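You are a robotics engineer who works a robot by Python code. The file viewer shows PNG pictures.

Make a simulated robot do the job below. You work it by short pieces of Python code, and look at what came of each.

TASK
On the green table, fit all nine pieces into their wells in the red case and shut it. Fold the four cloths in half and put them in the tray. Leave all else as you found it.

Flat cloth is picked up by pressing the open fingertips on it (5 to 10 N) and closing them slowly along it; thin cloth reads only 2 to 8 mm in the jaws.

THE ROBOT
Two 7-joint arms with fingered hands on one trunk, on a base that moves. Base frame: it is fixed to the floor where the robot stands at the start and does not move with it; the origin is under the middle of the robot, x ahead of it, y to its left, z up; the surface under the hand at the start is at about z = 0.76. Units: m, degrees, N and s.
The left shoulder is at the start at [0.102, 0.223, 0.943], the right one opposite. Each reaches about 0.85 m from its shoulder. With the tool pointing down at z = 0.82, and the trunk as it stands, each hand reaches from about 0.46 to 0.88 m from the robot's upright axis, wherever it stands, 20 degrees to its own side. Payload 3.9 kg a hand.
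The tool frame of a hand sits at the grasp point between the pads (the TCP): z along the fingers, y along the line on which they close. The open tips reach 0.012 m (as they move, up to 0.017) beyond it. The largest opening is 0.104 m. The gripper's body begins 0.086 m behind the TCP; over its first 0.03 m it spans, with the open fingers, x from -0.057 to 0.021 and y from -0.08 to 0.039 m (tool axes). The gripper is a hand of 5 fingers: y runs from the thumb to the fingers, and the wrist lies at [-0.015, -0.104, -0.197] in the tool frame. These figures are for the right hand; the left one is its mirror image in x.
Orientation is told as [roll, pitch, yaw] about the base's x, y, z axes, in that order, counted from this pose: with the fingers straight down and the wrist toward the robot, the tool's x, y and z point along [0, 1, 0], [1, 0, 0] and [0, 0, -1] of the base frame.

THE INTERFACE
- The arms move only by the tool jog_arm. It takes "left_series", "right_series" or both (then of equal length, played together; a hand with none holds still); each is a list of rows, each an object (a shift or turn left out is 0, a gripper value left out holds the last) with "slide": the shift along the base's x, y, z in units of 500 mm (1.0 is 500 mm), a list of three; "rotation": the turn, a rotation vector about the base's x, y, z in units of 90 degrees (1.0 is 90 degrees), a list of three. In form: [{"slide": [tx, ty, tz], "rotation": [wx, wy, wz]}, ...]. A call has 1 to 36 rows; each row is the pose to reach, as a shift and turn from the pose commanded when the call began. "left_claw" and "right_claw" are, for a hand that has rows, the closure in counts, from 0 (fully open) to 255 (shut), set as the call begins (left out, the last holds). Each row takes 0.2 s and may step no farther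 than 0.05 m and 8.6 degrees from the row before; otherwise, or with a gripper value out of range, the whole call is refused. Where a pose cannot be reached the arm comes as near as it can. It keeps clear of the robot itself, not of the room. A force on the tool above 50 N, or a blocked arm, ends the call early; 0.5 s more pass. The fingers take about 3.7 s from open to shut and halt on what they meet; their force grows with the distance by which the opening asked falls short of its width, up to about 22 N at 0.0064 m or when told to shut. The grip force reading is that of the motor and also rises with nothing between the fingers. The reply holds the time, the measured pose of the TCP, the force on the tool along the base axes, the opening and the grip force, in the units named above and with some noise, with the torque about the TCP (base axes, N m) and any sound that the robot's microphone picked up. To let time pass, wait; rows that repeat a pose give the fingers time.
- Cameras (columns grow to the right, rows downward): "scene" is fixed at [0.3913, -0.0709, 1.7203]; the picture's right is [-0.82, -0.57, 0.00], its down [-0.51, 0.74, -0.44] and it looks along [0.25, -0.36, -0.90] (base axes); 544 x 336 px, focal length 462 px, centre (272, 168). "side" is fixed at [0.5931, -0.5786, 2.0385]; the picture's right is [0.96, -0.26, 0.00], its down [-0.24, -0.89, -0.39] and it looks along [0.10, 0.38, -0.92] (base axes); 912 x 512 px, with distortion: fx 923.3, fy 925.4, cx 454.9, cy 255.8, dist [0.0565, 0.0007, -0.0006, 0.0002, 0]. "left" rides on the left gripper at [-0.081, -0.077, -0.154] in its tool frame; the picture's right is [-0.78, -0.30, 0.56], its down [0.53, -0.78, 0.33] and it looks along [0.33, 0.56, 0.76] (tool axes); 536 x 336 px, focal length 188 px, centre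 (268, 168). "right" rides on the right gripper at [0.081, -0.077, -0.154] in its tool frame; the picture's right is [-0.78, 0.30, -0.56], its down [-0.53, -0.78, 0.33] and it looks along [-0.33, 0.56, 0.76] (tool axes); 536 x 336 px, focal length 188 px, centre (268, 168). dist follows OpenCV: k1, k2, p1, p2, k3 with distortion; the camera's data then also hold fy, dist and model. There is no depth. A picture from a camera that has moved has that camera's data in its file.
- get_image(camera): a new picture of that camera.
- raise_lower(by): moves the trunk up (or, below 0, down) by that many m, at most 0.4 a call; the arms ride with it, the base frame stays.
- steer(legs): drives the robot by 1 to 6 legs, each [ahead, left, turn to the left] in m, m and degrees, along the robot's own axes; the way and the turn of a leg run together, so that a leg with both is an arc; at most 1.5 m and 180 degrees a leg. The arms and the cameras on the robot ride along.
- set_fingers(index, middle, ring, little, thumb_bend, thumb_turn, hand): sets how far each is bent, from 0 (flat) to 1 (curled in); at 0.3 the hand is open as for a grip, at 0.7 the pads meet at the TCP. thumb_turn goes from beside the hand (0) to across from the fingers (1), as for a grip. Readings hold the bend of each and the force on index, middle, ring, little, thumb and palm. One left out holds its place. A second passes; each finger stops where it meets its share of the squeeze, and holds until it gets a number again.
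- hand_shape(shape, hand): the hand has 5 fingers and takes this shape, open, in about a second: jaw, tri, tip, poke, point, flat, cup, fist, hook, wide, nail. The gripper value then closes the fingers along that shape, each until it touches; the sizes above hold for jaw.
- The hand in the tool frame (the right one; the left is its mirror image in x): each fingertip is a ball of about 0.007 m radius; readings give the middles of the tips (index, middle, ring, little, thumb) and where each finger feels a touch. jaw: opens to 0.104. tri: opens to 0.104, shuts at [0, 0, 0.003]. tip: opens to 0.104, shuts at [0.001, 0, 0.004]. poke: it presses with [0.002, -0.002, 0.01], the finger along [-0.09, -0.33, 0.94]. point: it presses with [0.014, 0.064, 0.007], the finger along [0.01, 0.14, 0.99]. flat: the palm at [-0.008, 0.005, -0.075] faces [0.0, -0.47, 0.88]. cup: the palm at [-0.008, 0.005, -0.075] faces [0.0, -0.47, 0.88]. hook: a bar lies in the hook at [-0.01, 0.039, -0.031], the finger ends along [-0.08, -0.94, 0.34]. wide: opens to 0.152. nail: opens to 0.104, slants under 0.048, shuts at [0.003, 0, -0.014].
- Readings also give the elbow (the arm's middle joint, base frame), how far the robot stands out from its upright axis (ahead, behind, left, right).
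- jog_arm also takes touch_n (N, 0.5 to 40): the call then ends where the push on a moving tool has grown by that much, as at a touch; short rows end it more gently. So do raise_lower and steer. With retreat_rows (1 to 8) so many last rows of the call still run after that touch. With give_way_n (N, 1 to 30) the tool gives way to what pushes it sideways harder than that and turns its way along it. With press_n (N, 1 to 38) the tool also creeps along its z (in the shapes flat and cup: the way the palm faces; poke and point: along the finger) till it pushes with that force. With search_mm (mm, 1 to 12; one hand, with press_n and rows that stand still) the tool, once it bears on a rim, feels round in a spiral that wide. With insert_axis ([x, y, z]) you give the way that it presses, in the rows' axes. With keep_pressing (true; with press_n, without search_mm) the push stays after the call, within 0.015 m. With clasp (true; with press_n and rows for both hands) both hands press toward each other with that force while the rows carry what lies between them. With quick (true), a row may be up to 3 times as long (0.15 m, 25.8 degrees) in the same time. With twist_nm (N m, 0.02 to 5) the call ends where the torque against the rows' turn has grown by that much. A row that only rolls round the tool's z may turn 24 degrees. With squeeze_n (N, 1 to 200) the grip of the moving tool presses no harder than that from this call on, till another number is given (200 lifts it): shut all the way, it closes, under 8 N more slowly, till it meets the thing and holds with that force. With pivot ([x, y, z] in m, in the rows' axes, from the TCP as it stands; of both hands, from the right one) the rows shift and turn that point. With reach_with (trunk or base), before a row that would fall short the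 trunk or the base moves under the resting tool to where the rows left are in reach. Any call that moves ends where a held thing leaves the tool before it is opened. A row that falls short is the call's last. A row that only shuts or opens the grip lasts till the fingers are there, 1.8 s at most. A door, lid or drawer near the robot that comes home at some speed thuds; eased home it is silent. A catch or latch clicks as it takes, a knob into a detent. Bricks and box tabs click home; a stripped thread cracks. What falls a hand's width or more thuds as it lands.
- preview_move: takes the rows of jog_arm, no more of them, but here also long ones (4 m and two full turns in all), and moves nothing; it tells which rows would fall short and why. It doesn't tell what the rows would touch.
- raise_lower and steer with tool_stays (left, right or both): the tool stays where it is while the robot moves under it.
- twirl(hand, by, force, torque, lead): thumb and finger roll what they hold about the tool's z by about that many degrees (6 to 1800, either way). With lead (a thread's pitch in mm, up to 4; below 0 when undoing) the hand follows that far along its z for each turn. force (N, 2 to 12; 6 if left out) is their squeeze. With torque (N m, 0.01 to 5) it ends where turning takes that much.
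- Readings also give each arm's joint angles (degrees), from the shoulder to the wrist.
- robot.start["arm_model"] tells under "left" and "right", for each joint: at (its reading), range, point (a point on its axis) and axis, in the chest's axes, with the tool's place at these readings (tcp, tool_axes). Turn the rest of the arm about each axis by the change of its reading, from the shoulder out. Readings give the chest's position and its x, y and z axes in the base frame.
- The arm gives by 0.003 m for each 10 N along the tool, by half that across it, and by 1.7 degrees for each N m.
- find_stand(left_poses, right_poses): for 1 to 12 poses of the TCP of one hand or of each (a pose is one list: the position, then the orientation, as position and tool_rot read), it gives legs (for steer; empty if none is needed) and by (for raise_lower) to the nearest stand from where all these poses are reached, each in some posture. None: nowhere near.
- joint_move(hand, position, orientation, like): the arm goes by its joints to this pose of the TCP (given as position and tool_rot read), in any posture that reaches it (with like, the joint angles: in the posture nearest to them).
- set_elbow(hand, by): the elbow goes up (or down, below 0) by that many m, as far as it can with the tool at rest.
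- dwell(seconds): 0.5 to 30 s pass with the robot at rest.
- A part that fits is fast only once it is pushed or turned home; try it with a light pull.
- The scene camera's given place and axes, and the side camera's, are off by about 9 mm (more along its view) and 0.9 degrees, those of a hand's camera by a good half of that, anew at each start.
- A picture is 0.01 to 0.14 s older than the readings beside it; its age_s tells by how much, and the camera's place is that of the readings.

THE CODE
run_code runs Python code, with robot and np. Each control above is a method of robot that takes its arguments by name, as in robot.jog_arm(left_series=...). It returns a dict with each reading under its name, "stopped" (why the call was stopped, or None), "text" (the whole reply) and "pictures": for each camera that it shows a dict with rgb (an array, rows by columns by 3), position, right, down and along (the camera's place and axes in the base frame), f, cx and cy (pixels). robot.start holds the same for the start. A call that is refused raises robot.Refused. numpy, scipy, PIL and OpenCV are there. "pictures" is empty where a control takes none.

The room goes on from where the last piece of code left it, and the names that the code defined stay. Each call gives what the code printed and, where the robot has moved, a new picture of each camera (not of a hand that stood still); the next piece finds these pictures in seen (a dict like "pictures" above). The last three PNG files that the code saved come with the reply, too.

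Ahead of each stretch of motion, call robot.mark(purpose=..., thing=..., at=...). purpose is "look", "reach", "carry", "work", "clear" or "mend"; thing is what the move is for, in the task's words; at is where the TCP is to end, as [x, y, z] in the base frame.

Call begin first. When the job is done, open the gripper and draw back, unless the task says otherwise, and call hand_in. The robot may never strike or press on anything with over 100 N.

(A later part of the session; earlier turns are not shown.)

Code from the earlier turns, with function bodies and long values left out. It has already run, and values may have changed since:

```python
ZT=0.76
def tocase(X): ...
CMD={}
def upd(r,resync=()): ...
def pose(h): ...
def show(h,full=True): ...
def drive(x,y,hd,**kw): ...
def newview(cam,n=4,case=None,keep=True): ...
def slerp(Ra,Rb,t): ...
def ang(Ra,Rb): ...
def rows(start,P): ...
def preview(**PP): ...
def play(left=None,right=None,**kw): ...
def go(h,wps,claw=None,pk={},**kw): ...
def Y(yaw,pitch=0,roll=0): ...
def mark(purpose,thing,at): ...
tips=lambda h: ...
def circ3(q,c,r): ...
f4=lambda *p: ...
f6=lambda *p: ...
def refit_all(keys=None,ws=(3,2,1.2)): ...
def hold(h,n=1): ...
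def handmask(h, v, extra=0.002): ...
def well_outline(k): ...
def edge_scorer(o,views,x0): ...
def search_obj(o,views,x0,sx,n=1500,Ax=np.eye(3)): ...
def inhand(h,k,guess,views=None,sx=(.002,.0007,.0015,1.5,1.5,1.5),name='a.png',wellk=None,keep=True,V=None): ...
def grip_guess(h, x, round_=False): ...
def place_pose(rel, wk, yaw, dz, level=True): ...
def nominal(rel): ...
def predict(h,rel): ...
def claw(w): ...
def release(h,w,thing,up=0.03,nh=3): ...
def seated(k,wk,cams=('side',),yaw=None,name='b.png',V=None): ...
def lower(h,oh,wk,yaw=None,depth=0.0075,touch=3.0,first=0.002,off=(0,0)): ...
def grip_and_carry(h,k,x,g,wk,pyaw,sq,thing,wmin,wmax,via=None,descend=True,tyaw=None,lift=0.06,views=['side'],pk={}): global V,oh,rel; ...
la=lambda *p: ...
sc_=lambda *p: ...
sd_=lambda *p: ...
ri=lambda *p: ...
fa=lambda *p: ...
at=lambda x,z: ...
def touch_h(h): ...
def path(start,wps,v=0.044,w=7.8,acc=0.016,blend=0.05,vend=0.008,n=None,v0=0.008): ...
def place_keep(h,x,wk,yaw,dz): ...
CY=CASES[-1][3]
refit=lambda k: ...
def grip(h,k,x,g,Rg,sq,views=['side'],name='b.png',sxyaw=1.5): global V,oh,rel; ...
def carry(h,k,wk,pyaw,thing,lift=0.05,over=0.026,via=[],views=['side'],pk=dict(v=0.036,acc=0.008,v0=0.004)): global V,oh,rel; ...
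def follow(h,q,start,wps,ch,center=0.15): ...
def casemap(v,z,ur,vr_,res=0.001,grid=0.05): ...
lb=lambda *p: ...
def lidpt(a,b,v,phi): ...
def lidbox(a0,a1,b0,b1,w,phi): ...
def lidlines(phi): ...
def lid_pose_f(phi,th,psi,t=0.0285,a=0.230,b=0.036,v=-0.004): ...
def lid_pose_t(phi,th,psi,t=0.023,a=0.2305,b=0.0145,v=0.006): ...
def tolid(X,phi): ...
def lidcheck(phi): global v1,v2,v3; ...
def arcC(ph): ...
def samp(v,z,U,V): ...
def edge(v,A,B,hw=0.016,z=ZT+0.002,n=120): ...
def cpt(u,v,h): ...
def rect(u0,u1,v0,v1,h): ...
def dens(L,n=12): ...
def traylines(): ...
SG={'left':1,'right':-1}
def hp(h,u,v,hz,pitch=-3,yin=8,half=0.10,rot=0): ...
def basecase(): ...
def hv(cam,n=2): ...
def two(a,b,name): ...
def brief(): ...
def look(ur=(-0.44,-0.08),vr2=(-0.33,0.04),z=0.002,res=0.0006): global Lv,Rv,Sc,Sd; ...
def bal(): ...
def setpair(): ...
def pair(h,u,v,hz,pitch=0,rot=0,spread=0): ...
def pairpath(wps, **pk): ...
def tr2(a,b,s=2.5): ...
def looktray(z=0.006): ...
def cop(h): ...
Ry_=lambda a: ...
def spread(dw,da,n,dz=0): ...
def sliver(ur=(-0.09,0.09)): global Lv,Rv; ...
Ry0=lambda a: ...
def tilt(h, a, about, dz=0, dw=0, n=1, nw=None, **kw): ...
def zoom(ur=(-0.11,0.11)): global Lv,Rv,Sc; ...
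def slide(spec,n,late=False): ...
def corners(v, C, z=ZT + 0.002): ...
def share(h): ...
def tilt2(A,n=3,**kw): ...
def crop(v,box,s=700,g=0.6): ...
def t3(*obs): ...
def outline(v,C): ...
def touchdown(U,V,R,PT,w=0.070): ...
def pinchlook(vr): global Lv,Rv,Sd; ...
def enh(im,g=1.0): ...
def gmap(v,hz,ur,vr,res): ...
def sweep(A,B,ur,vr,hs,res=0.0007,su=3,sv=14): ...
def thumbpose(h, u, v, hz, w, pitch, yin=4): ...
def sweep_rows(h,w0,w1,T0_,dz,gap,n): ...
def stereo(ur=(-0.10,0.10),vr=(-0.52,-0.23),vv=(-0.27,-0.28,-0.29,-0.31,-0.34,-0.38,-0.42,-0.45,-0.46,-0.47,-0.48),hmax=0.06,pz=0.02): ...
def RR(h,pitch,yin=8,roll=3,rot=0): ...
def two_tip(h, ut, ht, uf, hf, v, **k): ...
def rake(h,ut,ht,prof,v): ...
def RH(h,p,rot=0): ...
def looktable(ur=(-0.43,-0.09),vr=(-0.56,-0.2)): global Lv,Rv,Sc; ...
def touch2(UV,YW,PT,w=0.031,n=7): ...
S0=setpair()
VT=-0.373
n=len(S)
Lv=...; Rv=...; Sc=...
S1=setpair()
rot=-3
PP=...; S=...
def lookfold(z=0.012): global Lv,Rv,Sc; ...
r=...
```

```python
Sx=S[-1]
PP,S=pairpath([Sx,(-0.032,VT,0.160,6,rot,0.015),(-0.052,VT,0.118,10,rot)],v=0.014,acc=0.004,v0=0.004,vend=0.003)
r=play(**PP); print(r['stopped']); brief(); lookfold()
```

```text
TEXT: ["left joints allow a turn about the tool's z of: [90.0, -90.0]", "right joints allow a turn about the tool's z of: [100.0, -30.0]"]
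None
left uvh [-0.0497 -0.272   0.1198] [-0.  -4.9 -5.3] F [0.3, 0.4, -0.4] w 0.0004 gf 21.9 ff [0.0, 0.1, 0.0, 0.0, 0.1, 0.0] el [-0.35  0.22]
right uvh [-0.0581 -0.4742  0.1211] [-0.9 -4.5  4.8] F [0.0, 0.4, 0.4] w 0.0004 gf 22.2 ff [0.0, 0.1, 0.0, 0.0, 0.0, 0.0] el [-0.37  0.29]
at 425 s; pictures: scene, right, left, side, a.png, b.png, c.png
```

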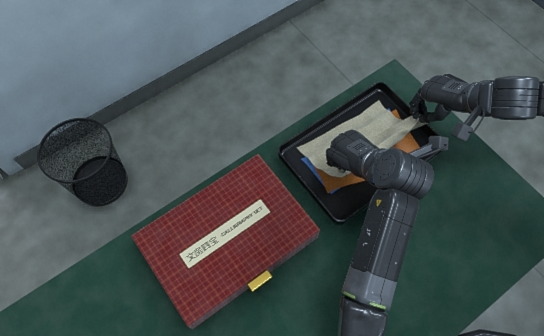

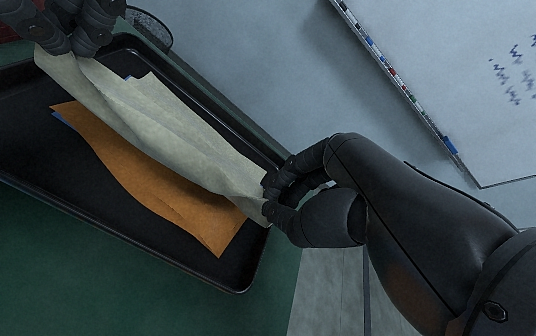

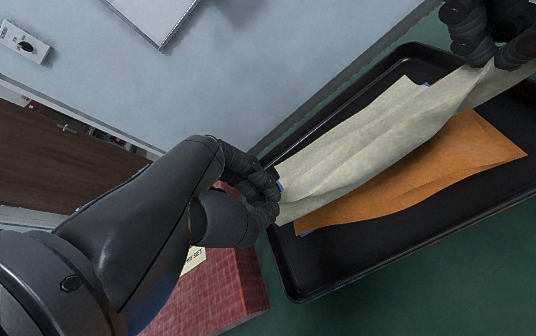

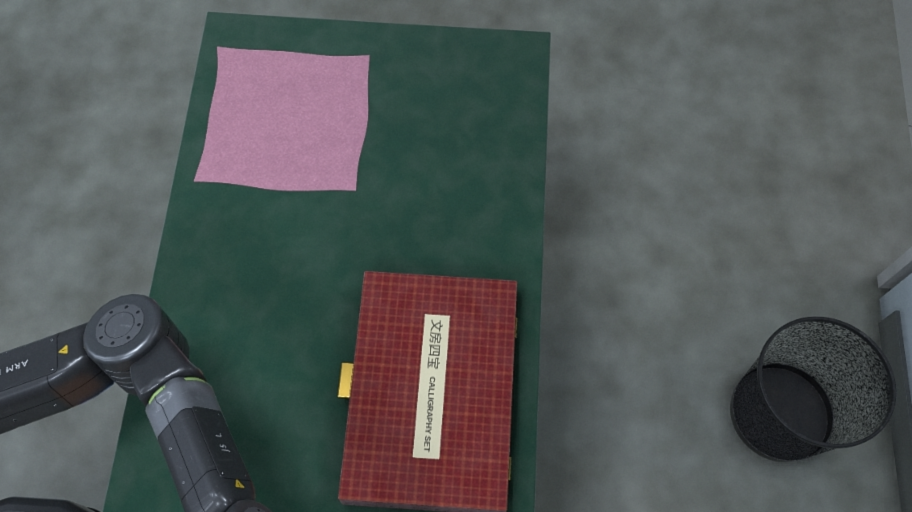

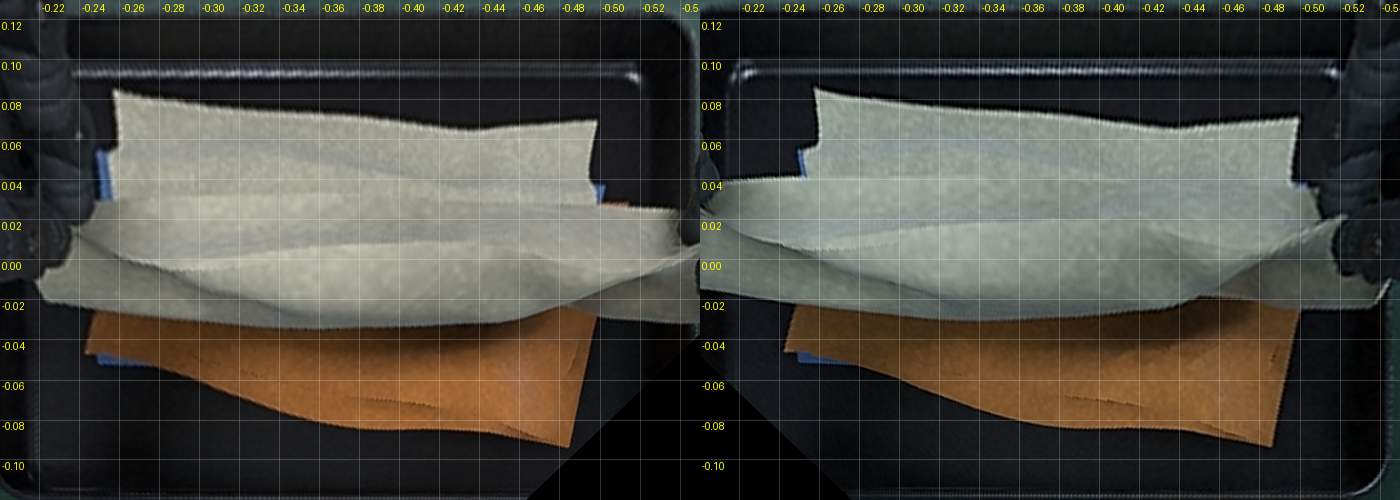

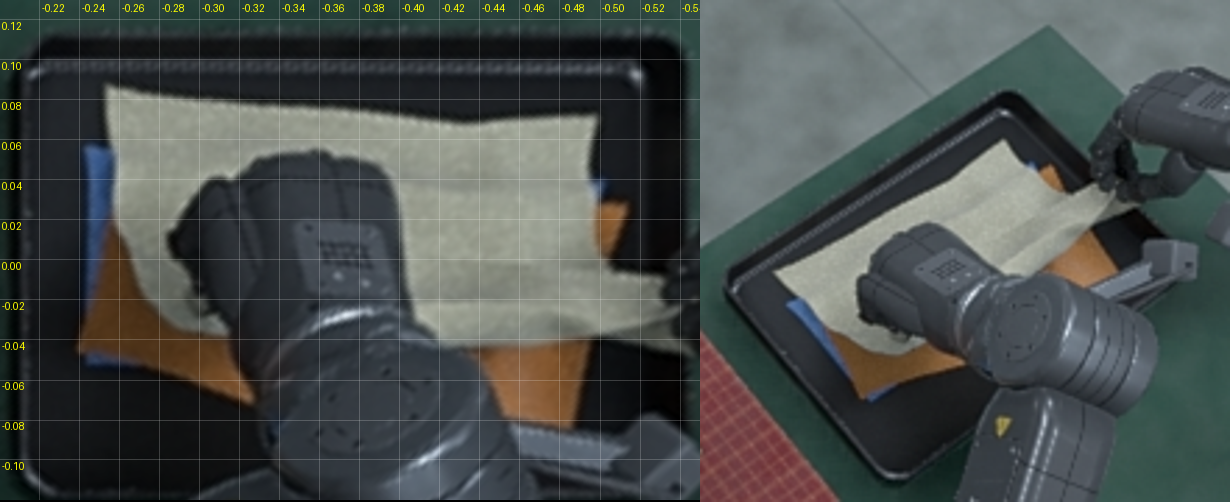

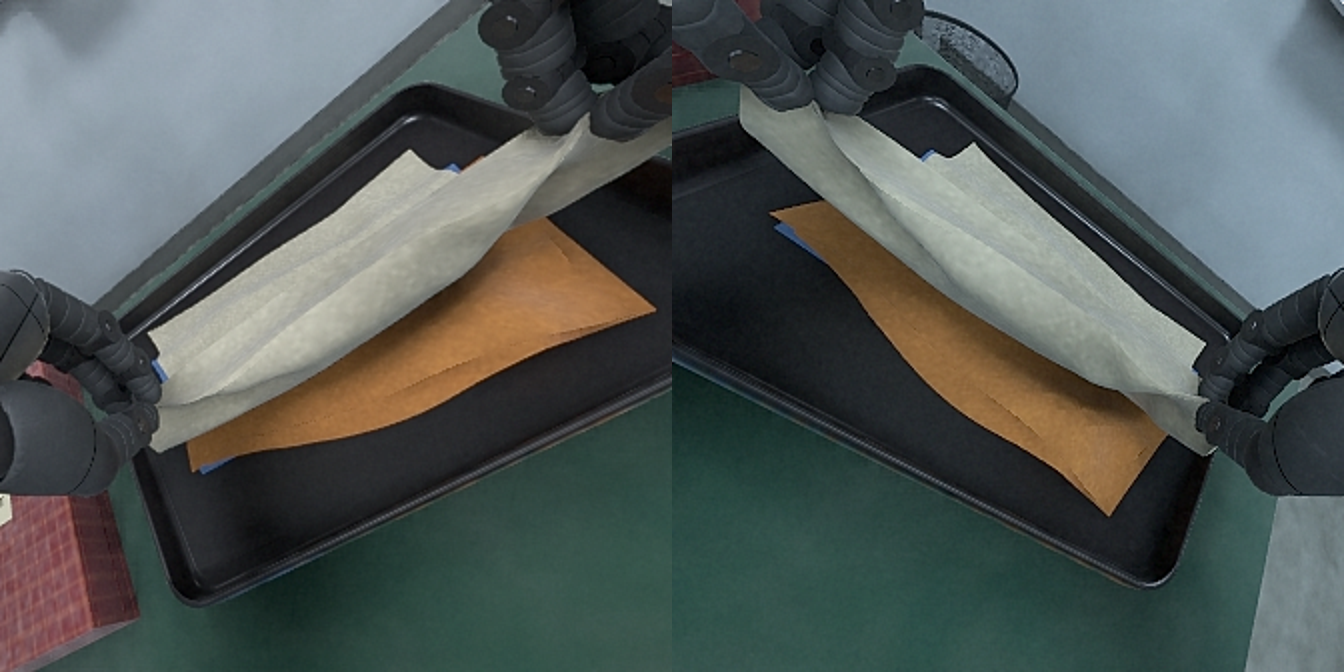

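```python
Sx=S[-1]; V2=-0.3765; rot=-3.7
PP,S=pairpath([Sx,(-0.05,V2,0.100,12,rot,0.012),(0.002,V2,0.078,14,rot,0.02),(0.043,V2,0.042,16,rot)],v=0.014,acc=0.004,v0=0.004,vend=0.003)
r=robot.preview_move(left_series=rows(CMD['left'],PP['left']),right_series=rows(CMD['right'],PP['right'])); print(len(S),r['text'].split('\nleft fing')[0])
if 'every row' in r['text']:
    mark('work','beige cloth',PP['left'][-1][0])
    r=play(**PP); print(r['stopped']); brief(); lookfold(0.02)
```

```text
12 every row is in reach
TEXT: ["left joints allow a turn about the tool's z of: [30.0, -40.0]", "right joints allow a turn about the tool's z of: [40.0, -10.0]"]
None
left uvh [ 0.0473 -0.2753  0.0441] [ 0.1  1.2 -6.1] F [0.4, 0.4, -0.4] w 0.0004 gf 22.3 ff [0.0, 0.1, 0.0, 0.0, 0.0, 0.0] el [-0.32  0.2 ]
right uvh [ 0.0362 -0.4777  0.0453] [-0.2  1.3  4.2] F [0.1, 0.1, 0.6] w 0.0011 gf 21.7 ff [0.1, 0.0, 0.0, 0.0, 0.0, 0.1] el [-0.33  0.23]
at 433 s; pictures: scene, right, left, side, a.png, b.png, c.png
```

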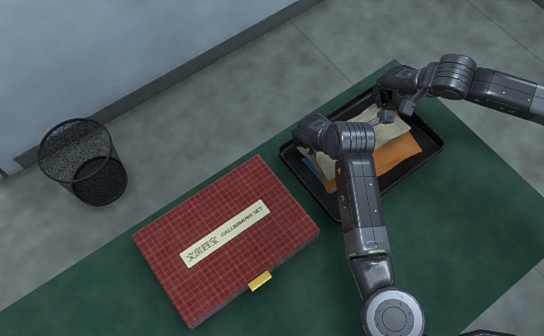

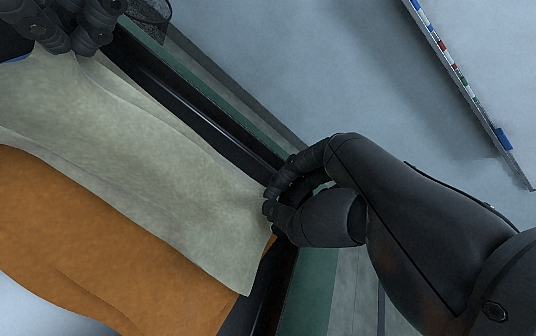

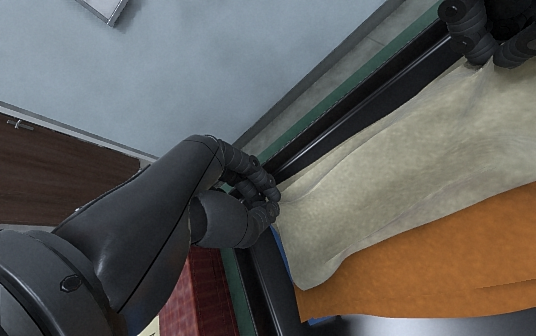

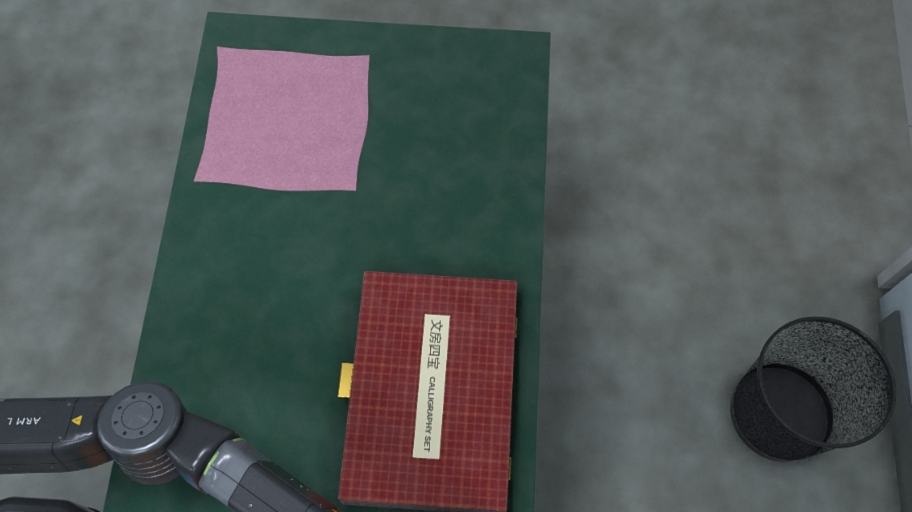

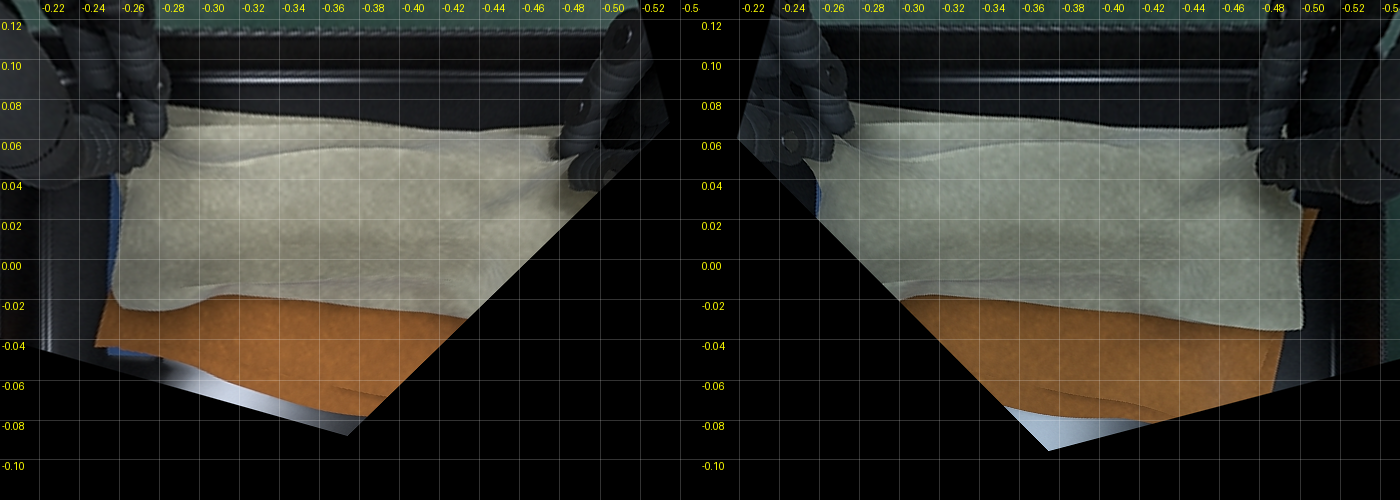

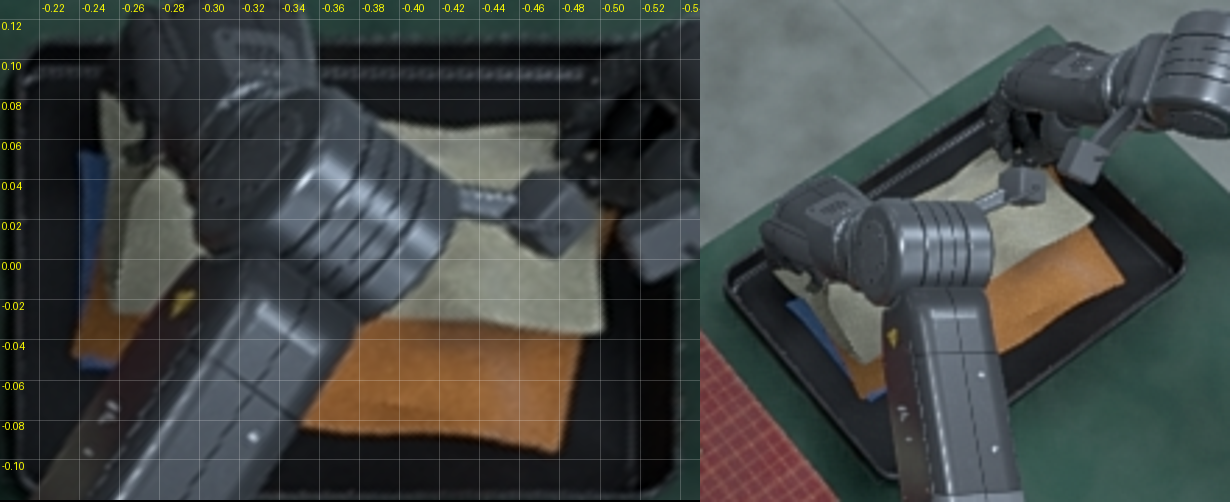

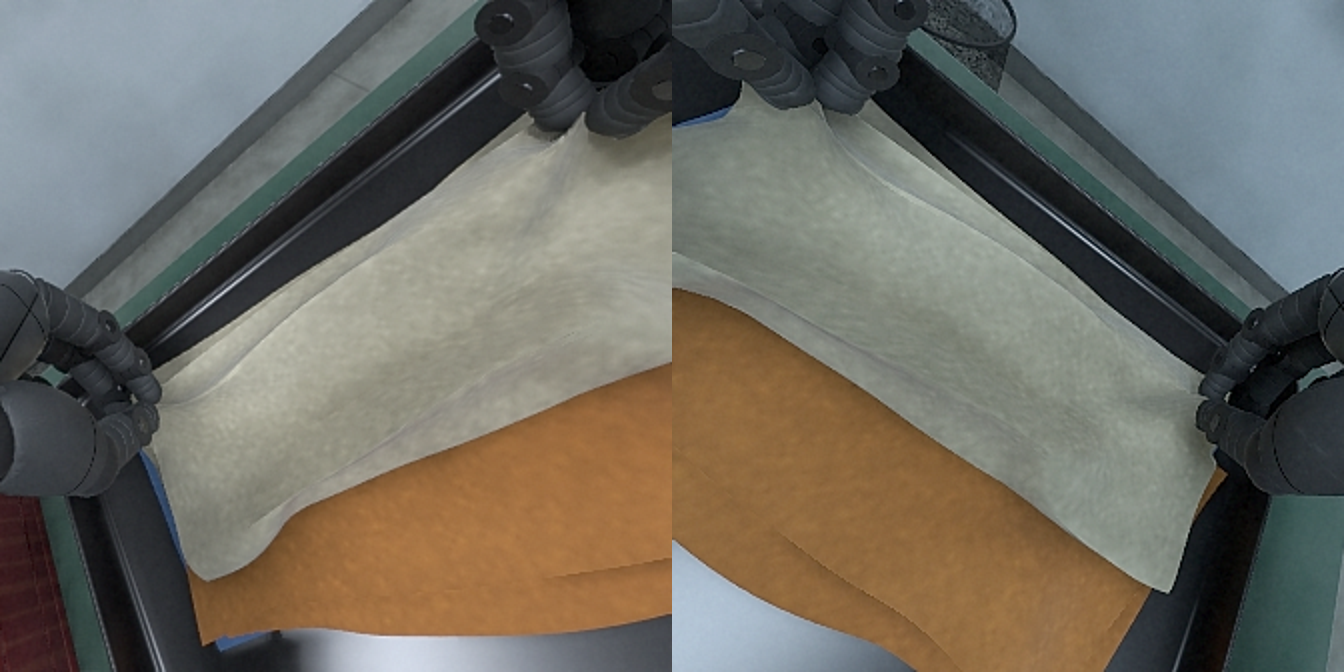

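```python
u0,v0_,h0,p0_,rot=S[-1]
W=[(u0+0.012*t,v0_,h0-0.005*min(1,2*t),p0_-3*t,rot) for t in (0.15,0.4,0.7,0.95)]
P1={h:[pair(h,*w) for w in W] for h in SG}
P2,S_=pairpath([W[-1],(u0+0.016,v0_,0.058,p0_-5,rot,0.01),(u0+0.008,v0_,0.095,p0_-4,rot)],v=0.014,acc=0.005,v0=0.005,vend=0.006)
PP={h:P1[h]+P2[h] for h in SG}
r=robot.preview_move(left_series=rows(CMD['left'],PP['left']),right_series=rows(CMD['right'],PP['right'])); print(r['text'].split('\nleft fing')[0])
if 'every row' in r['text']:
    mark('clear','beige cloth',PP['left'][-1][0])
    r=play(**PP,left_claw=claw(0.04),right_claw=claw(0.04)); print(r['stopped']); brief()
    lookfold(0.015)
```

```text
every row is in reach
TEXT: ["left joints allow a turn about the tool's z of: [30.0, -40.0]", "right joints allow a turn about the tool's z of: [40.0, -10.0]"]
None
left uvh [ 0.0552 -0.2753  0.0963] [ 0.2 -3.  -6.1] F [0.3, 0.2, -0.4] w 0.0418 gf 0.1 ff [0.1, 0.1, 0.0, 0.1, 0.0, 0.1] el [-0.32  0.22]
right uvh [ 0.0435 -0.478   0.098 ] [-0.8 -2.6  4.2] F [0.1, 0.1, 0.2] w 0.04 gf 0.0 ff [0.0, 0.0, 0.1, 0.0, 0.1, 0.0] el [-0.33  0.25]
at 438 s; pictures: scene, right, left, side, a.png, b.png, c.png
```

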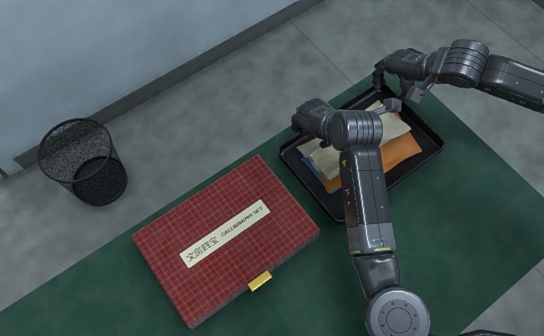

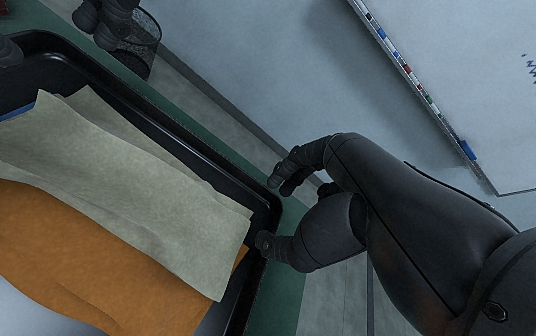

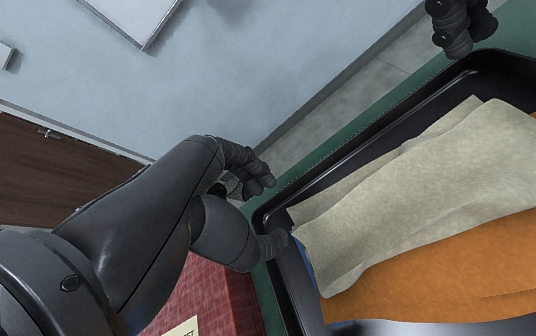

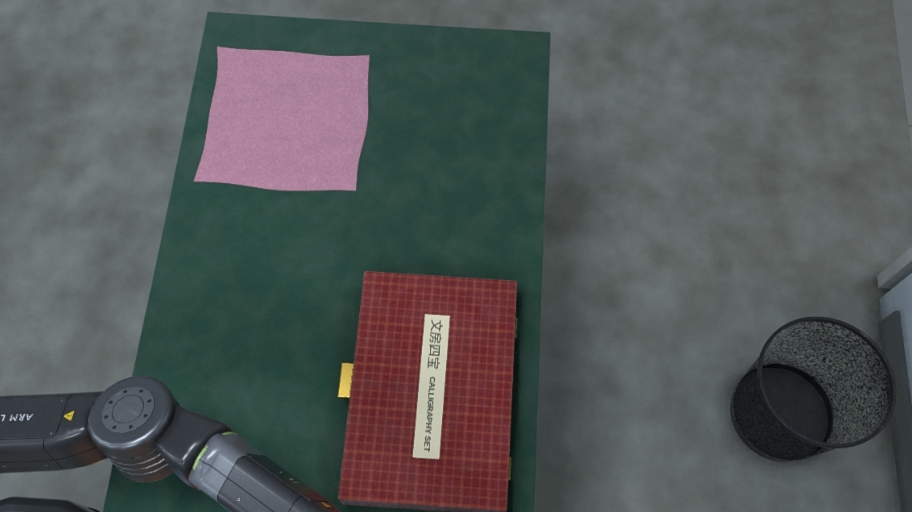

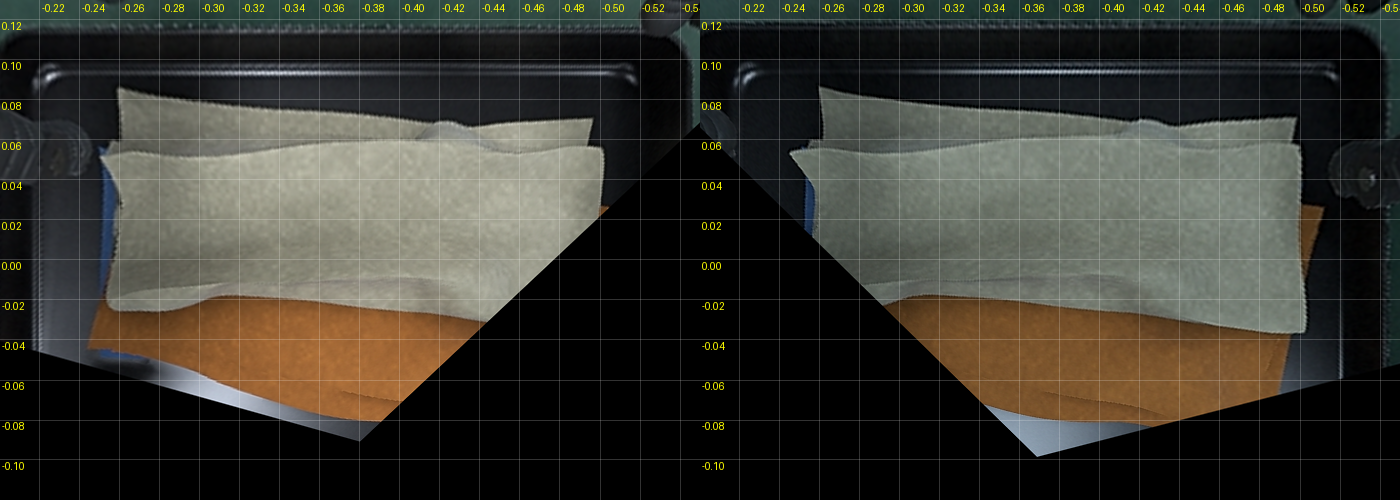

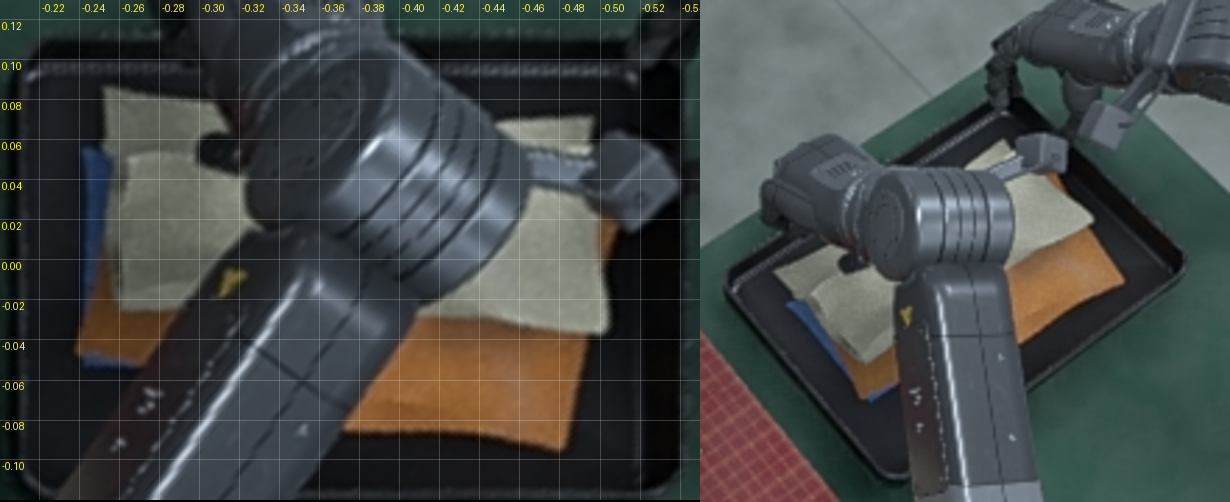

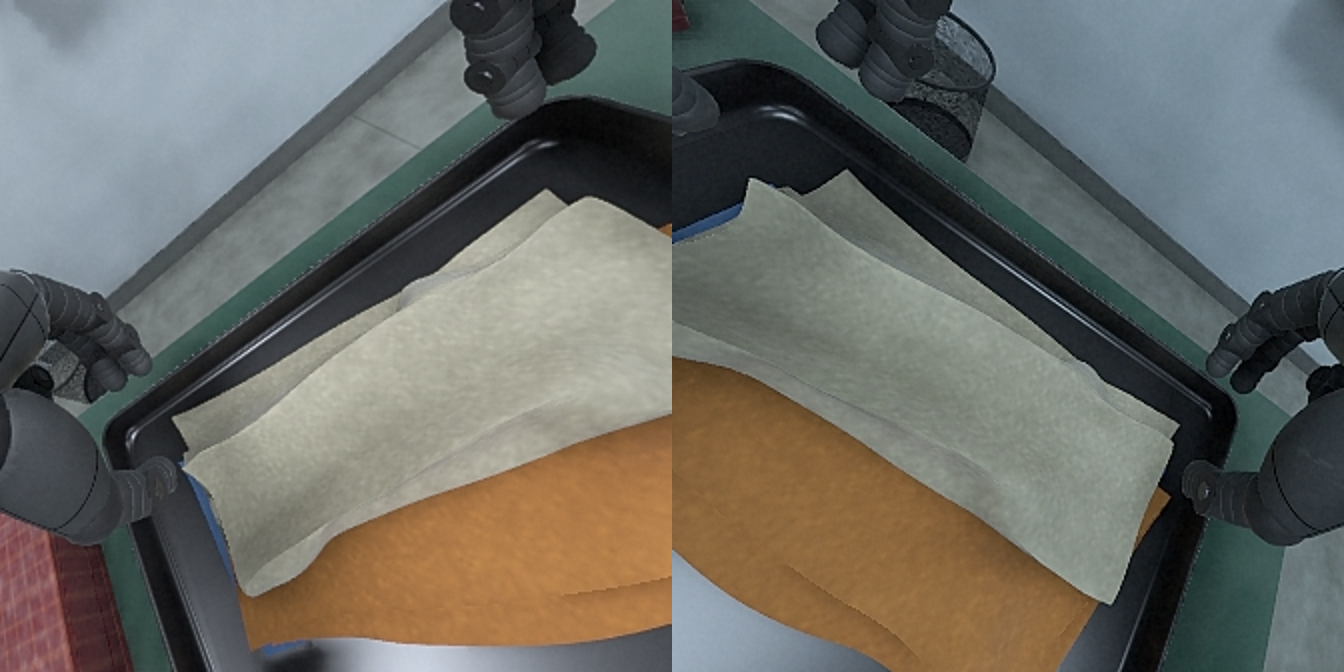

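```python
Lv,Rv,Sc=hv('left',6),hv('right',6),hv('scene',4)
stereo(ur=(-0.09,0.11),vv=(-0.265,-0.28,-0.30,-0.33,-0.36,-0.39,-0.42,-0.44,-0.46,-0.48),hmax=0.06,pz=0.02)
```

```text
u      (-0.265, -0.28, -0.3, -0.33, -0.36, -0.39, -0.42, -0.44, -0.46, -0.48)
 0.095   2(0.6)  -2(0.7)    -        -        -        -        -        -        -        -    
 0.090  12(0.8)   6(0.8)   3(0.5)    -        -        -        -        -        -        -    
 0.085  11(0.9)  12(0.8)   9(0.5)    -        -        -        -        -        -        -    
 0.080  10(0.9)  13(0.7)  26(0.7)    -        -       4(0.5)    -      -4(0.5)    -        -    
 0.075  10(1.0)  10(0.9)   9(0.9)  10(0.7)   6(0.6)   6(0.6)  11(0.7)   5(0.7)    -        -    
 0.070  10(1.0)  12(0.9)  11(0.9)  10(0.9)   9(0.9)   8(0.9)  14(0.8)   8(0.8)   4(0.7)   3(0.7)
 0.065  10(0.9)  12(0.9)  12(0.8)  12(0.8)  12(0.7)  11(0.5)  21(0.6)  10(0.6)   6(0.8)   6(0.8)
 0.060  13(0.8)  14(0.8)  16(0.8)  58(0.5)    -      47(0.6)  26(0.5)    -       9(0.5)    -    
 0.055  17(0.5)  19(0.5)  20(0.5)    -        -      50(0.5)  31(0.5)    -        -        -    
 0.050    -        -        -        -        -      33(0.5)  34(0.7)  34(0.5)    -      23(0.8)
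 0.045  24(0.7)  34(0.6)  34(0.6)  35(0.6)  33(0.8)  34(0.9)  33(0.9)  33(0.7)  24(0.7)  21(0.9)
 0.040  32(0.8)  31(0.8)  33(0.8)  33(0.9)  31(0.9)  31(0.9)  28(0.8)  25(0.9)  22(0.9)  20(0.9)
 0.035  32(0.6)  25(0.8)  26(0.8)  27(0.9)  27(0.9)  27(0.9)  26(0.8)  22(0.9)  20(0.9)  17(0.9)
 0.030  20(0.5)  22(0.7)  23(0.9)  24(0.9)  23(0.8)  24(0.9)  24(0.9)  22(0.9)  19(0.9)  16(0.9)
 0.025  14(0.6)  20(0.7)  23(0.9)  22(0.9)  19(0.7)  20(0.9)  22(0.9)  21(0.9)  19(0.9)  15(0.9)
 0.020  16(0.8)  19(0.8)  22(0.9)  20(0.8)  18(0.8)  19(0.9)  20(0.9)  19(0.9)  18(0.9)  16(0.9)
 0.015  17(0.8)  20(0.9)  21(0.9)  19(0.8)  17(0.9)  18(0.9)  18(0.9)  18(0.9)  16(0.9)  16(0.8)
 0.010  20(0.9)  21(0.9)  21(0.9)  19(0.9)  18(0.9)  18(0.9)  18(0.8)  18(0.9)  16(0.9)  15(0.8)
 0.005    -      22(0.9)  21(0.9)  20(0.9)  21(0.8)  21(0.8)  20(0.8)  20(0.9)  17(0.9)    -    
-0.000    -      22(0.7)  23(0.8)  24(0.7)  26(0.8)  26(0.7)  25(0.8)  23(0.7)  20(0.7)    -    
-0.005    -        -      27(0.7)  30(0.8)  32(0.7)  32(0.8)  30(0.8)  26(0.7)  21(0.6)    -    
-0.010    -        -      32(0.6)  36(0.7)  35(0.7)  35(0.6)  32(0.8)  27(0.5)  16(0.5)    -    
-0.015    -        -      35(0.6)    -        -      20(0.5)  30(0.7)  28(0.6)    -        -    
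-0.020    -        -      28(0.8)    -      15(0.7)  17(0.8)  24(0.6)  29(0.7)    -        -    
-0.025    -        -      14(0.9)  10(0.9)  11(0.8)  13(0.7)  21(0.5)  27(0.7)    -        -    
-0.030    -        -        -      10(0.9)  11(0.9)  10(0.9)  12(0.7)  14(0.6)    -        -    
-0.035    -        -        -      11(0.9)  11(0.9)  11(0.8)  13(0.8)    -        -        -    
-0.040    -        -        -      12(0.8)  11(0.9)  13(0.9)  14(0.7)    -        -        -    
-0.045    -        -        -      12(0.7)  12(0.9)  14(0.9)  14(0.7)    -        -        -    
-0.050    -        -        -      10(0.8)  13(0.9)  14(0.9)    -        -        -        -    
-0.055    -        -        -      10(0.5)  12(0.9)  15(0.9)    -        -        -        -    
-0.060    -        -        -        -      11(0.9)  16(0.7)    -        -        -        -    
-0.065    -        -        -        -      11(0.9)  15(0.7)    -        -        -        -    
-0.070    -        -        -        -       9(0.8)  11(0.6)    -        -        -        -    
-0.075    -        -        -        -       9(0.6)   8(0.6)    -        -        -        -    
-0.080    -        -        -        -       5(0.6)    -        -        -        -        -    
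-0.085    -        -        -        -        -        -        -        -        -        -
at 438 s; pictures: b.png, a.png, c.png
```

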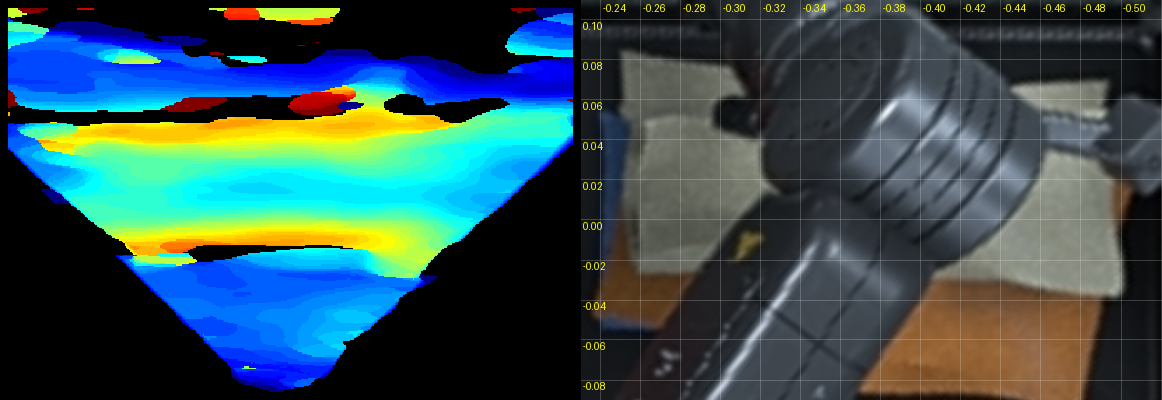

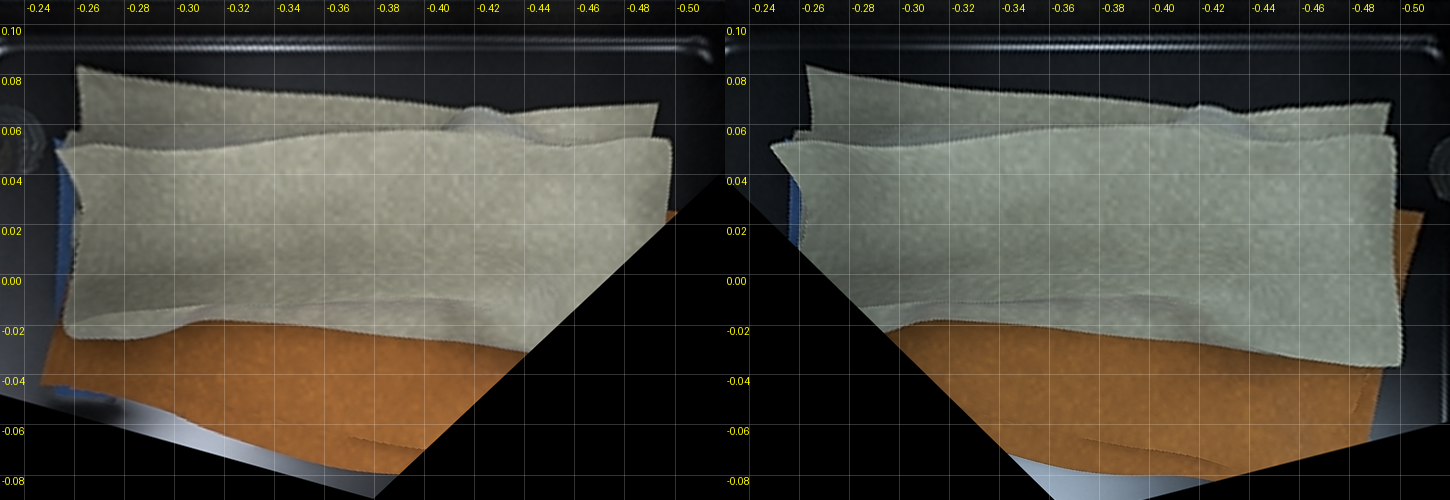

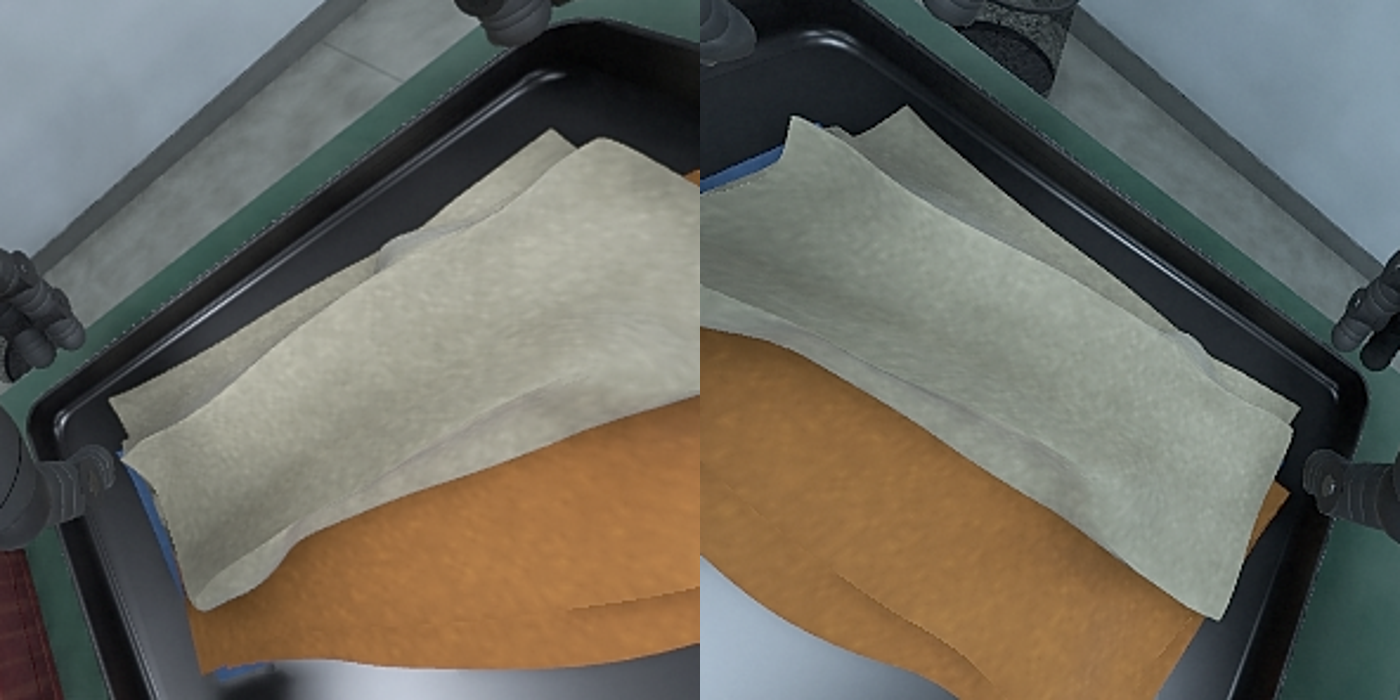

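```python
for h in SG: CMD[h]=pose(h)
GL=two_tip('left',-0.035,0.0245,0.013,0.0262,-0.362,yin=3,roll=0)
PR=path(CMD['right'],[(cpt(-0.02,-0.575,0.10),Y(CY+5,pitch=-3),0.04),(cpt(-0.15,-0.58,0.10),Y(CY+5,pitch=0))],v=0.04,acc=0.012,n=8)
PL=path(CMD['left'],[(cpt(0.02,-0.30,0.09),GL[1],0.03),(GL[0]+[0,0,0.04],GL[1],0.015),GL],v=0.02,acc=0.004,v0=0.003,vend=0.003,n=13)
PR=PR+[PR[-1]]*(len(PL)-len(PR))
camoff={'left':np.array([-0.081,-0.077,-0.154]),'right':np.array([0.081,-0.077,-0.154])}
print(np.round([np.linalg.norm(a[0]+a[1]@camoff['left']-b[0]-b[1]@camoff['right']) for a,b in zip(PL,PR)],3))
r=robot.preview_move(left_series=rows(CMD['left'],PL),right_series=rows(CMD['right'],PR)); print(r['text'].split('\nleft fing')[0])
if 'every row' in r['text']:
    mark('mend','beige cloth',GL[0])
    r=play(left=PL,right=PR,left_claw=claw(0.034)); print(r['stopped']); brief()
    print(np.round(np.array([tocase(t) for t in tips('left')])[[0,1,4]]+[0,0,0.018],4))
    Lv,Rv=hv('left',2),hv('right',2)
    two(crop(Lv,(200,0,536,336),672,0.8),crop(Rv,(60,0,260,200),672,0.8),'c.png')
```

```text
[0.066 0.088 0.12  0.143 0.152 0.158 0.161 0.161 0.159 0.162 0.165 0.167 0.169]
every row is in reach
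TEXT: ["left joints allow a turn about the tool's z of: [70.0, -50.0]", "right joints allow a turn about the tool's z of: [150.0, -30.0]"]
None
left uvh [-0.0117 -0.363   0.0289] [-0.4 -2.  -3.1] F [0.5, 0.5, -0.6] w 0.0333 gf 0.1 ff [0.0, 0.1, 0.0, 0.1, 0.0, 0.0] el [-0.32  0.19]
right uvh [-0.1499 -0.5804  0.1002] [0.3 0.  4.8] F [0.1, 0.2, 0.5] w 0.04 gf 0.0 ff [0.0, 0.1, 0.1, 0.1, 0.0, 0.0] el [-0.44  0.26]
[[ 0.0113 -0.3736  0.0259]
 [ 0.0128 -0.3548  0.0248]
 [-0.0365 -0.3614  0.0252]]
at 441 s; pictures: scene, right, left, side, c.png
```

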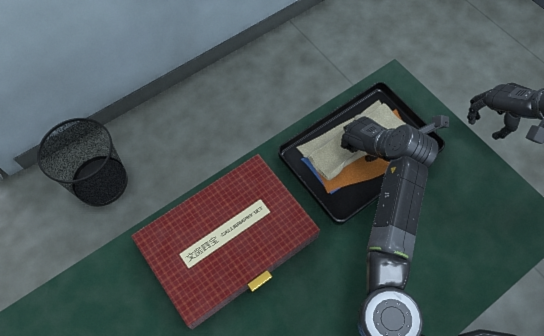

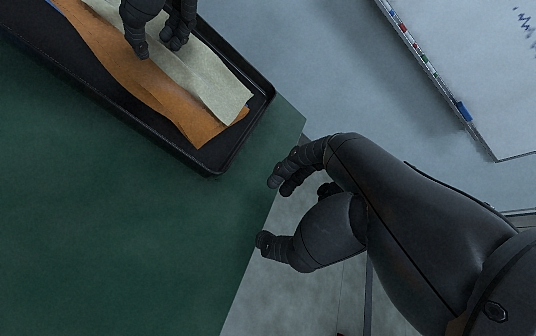

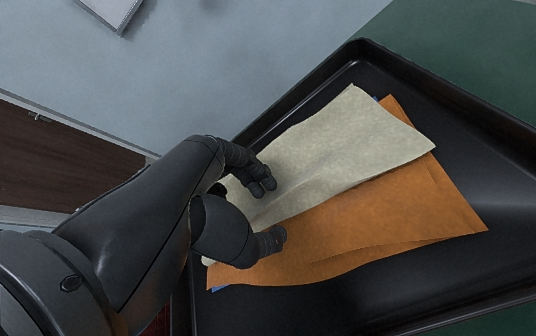

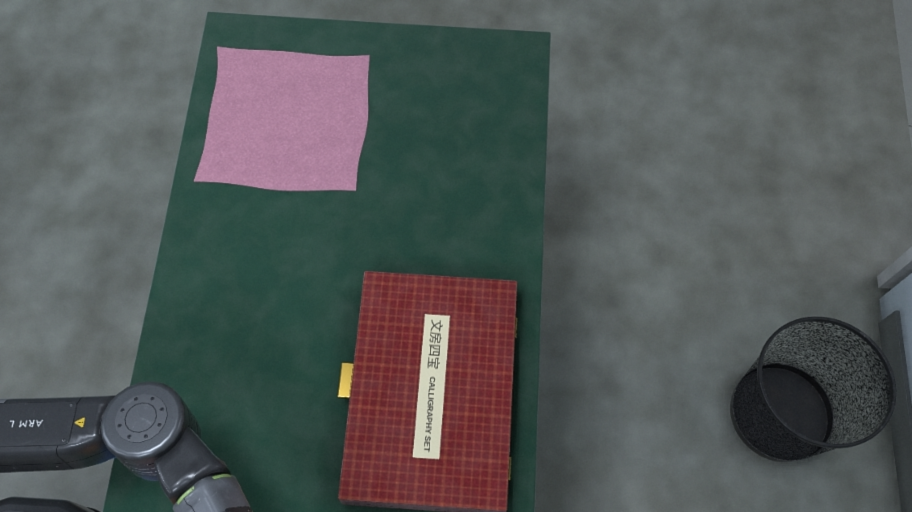

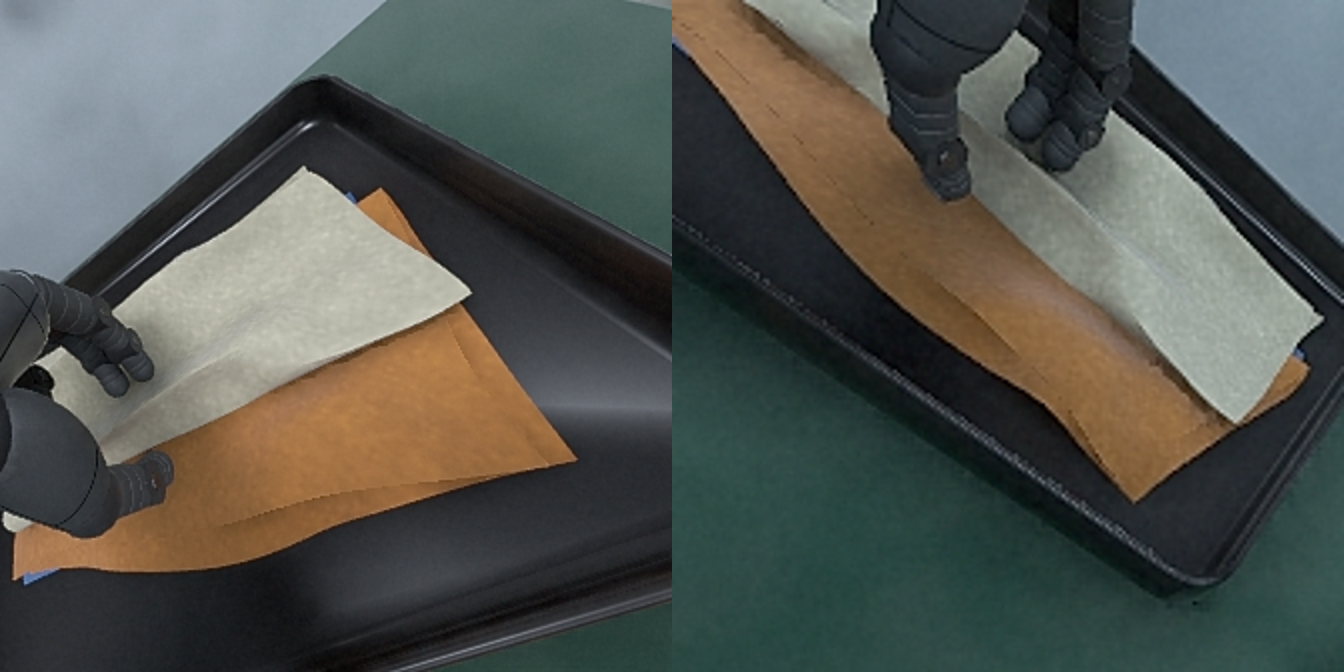

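```python
h='left'
r=play(left=hold(h,1),left_claw=255); print(r['stopped']); brief()
R2=RR(h,-14,yin=3,roll=0)
P=path(CMD[h],[(cpt(-0.035,-0.362,0.0265),R2)],v=0.006,acc=0.003,v0=0.003,vend=0.003,n=6)
mark('mend','beige cloth',P[-1][0])
r=play(left=P); print(r['stopped']); brief()
Lv,Rv,Sc=hv('left',2),hv('right',2),hv('scene',3)
two(crop(Lv,(200,0,536,336),672,0.8),crop(Rv,(60,0,260,200),672,0.8),'c.png')
two(casemap(Sc,ZT+0.015,(-0.12,0.13),(-0.55,-0.2),0.0005,0.02),casemap(Lv,ZT+0.015,(-0.12,0.13),(-0.55,-0.2),0.0005,0.02),'b.png')
```

```text
TEXT: ["left joints allow a turn about the tool's z of: [70.0, -50.0]"]
None
left uvh [-0.0117 -0.363   0.0291] [-0.4 -2.  -3.1] F [0.3, 0.6, -0.3] w 0.0 gf 22.4 ff [0.0, 0.0, 0.0, 0.0, 0.0, 0.0] el [-0.32  0.19]
right uvh [-0.1499 -0.5804  0.1001] [0.3 0.  4.8] F [0.2, 0.1, 0.4] w 0.04 gf 0.0 ff [0.0, 0.1, 0.1, 0.1, 0.0, 0.0] el [-0.44  0.26]
TEXT: ["left joints allow a turn about the tool's z of: [110.0, -90.0]"]
None
left uvh [-0.0364 -0.3629  0.0274] [ -0.1 -13.9  -2.9] F [0.6, 0.4, -0.6] w 0.0 gf 22.2 ff [0.1, 0.0, 0.0, 0.1, 0.1, 0.0] el [-0.33  0.17]
right uvh [-0.1499 -0.5804  0.1002] [0.3 0.  4.8] F [0.1, 0.2, 0.4] w 0.04 gf 0.1 ff [0.0, 0.0, 0.1, 0.0, 0.0, 0.1] el [-0.44  0.26]
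at 445 s; pictures: scene, left, side, c.png, b.png
```

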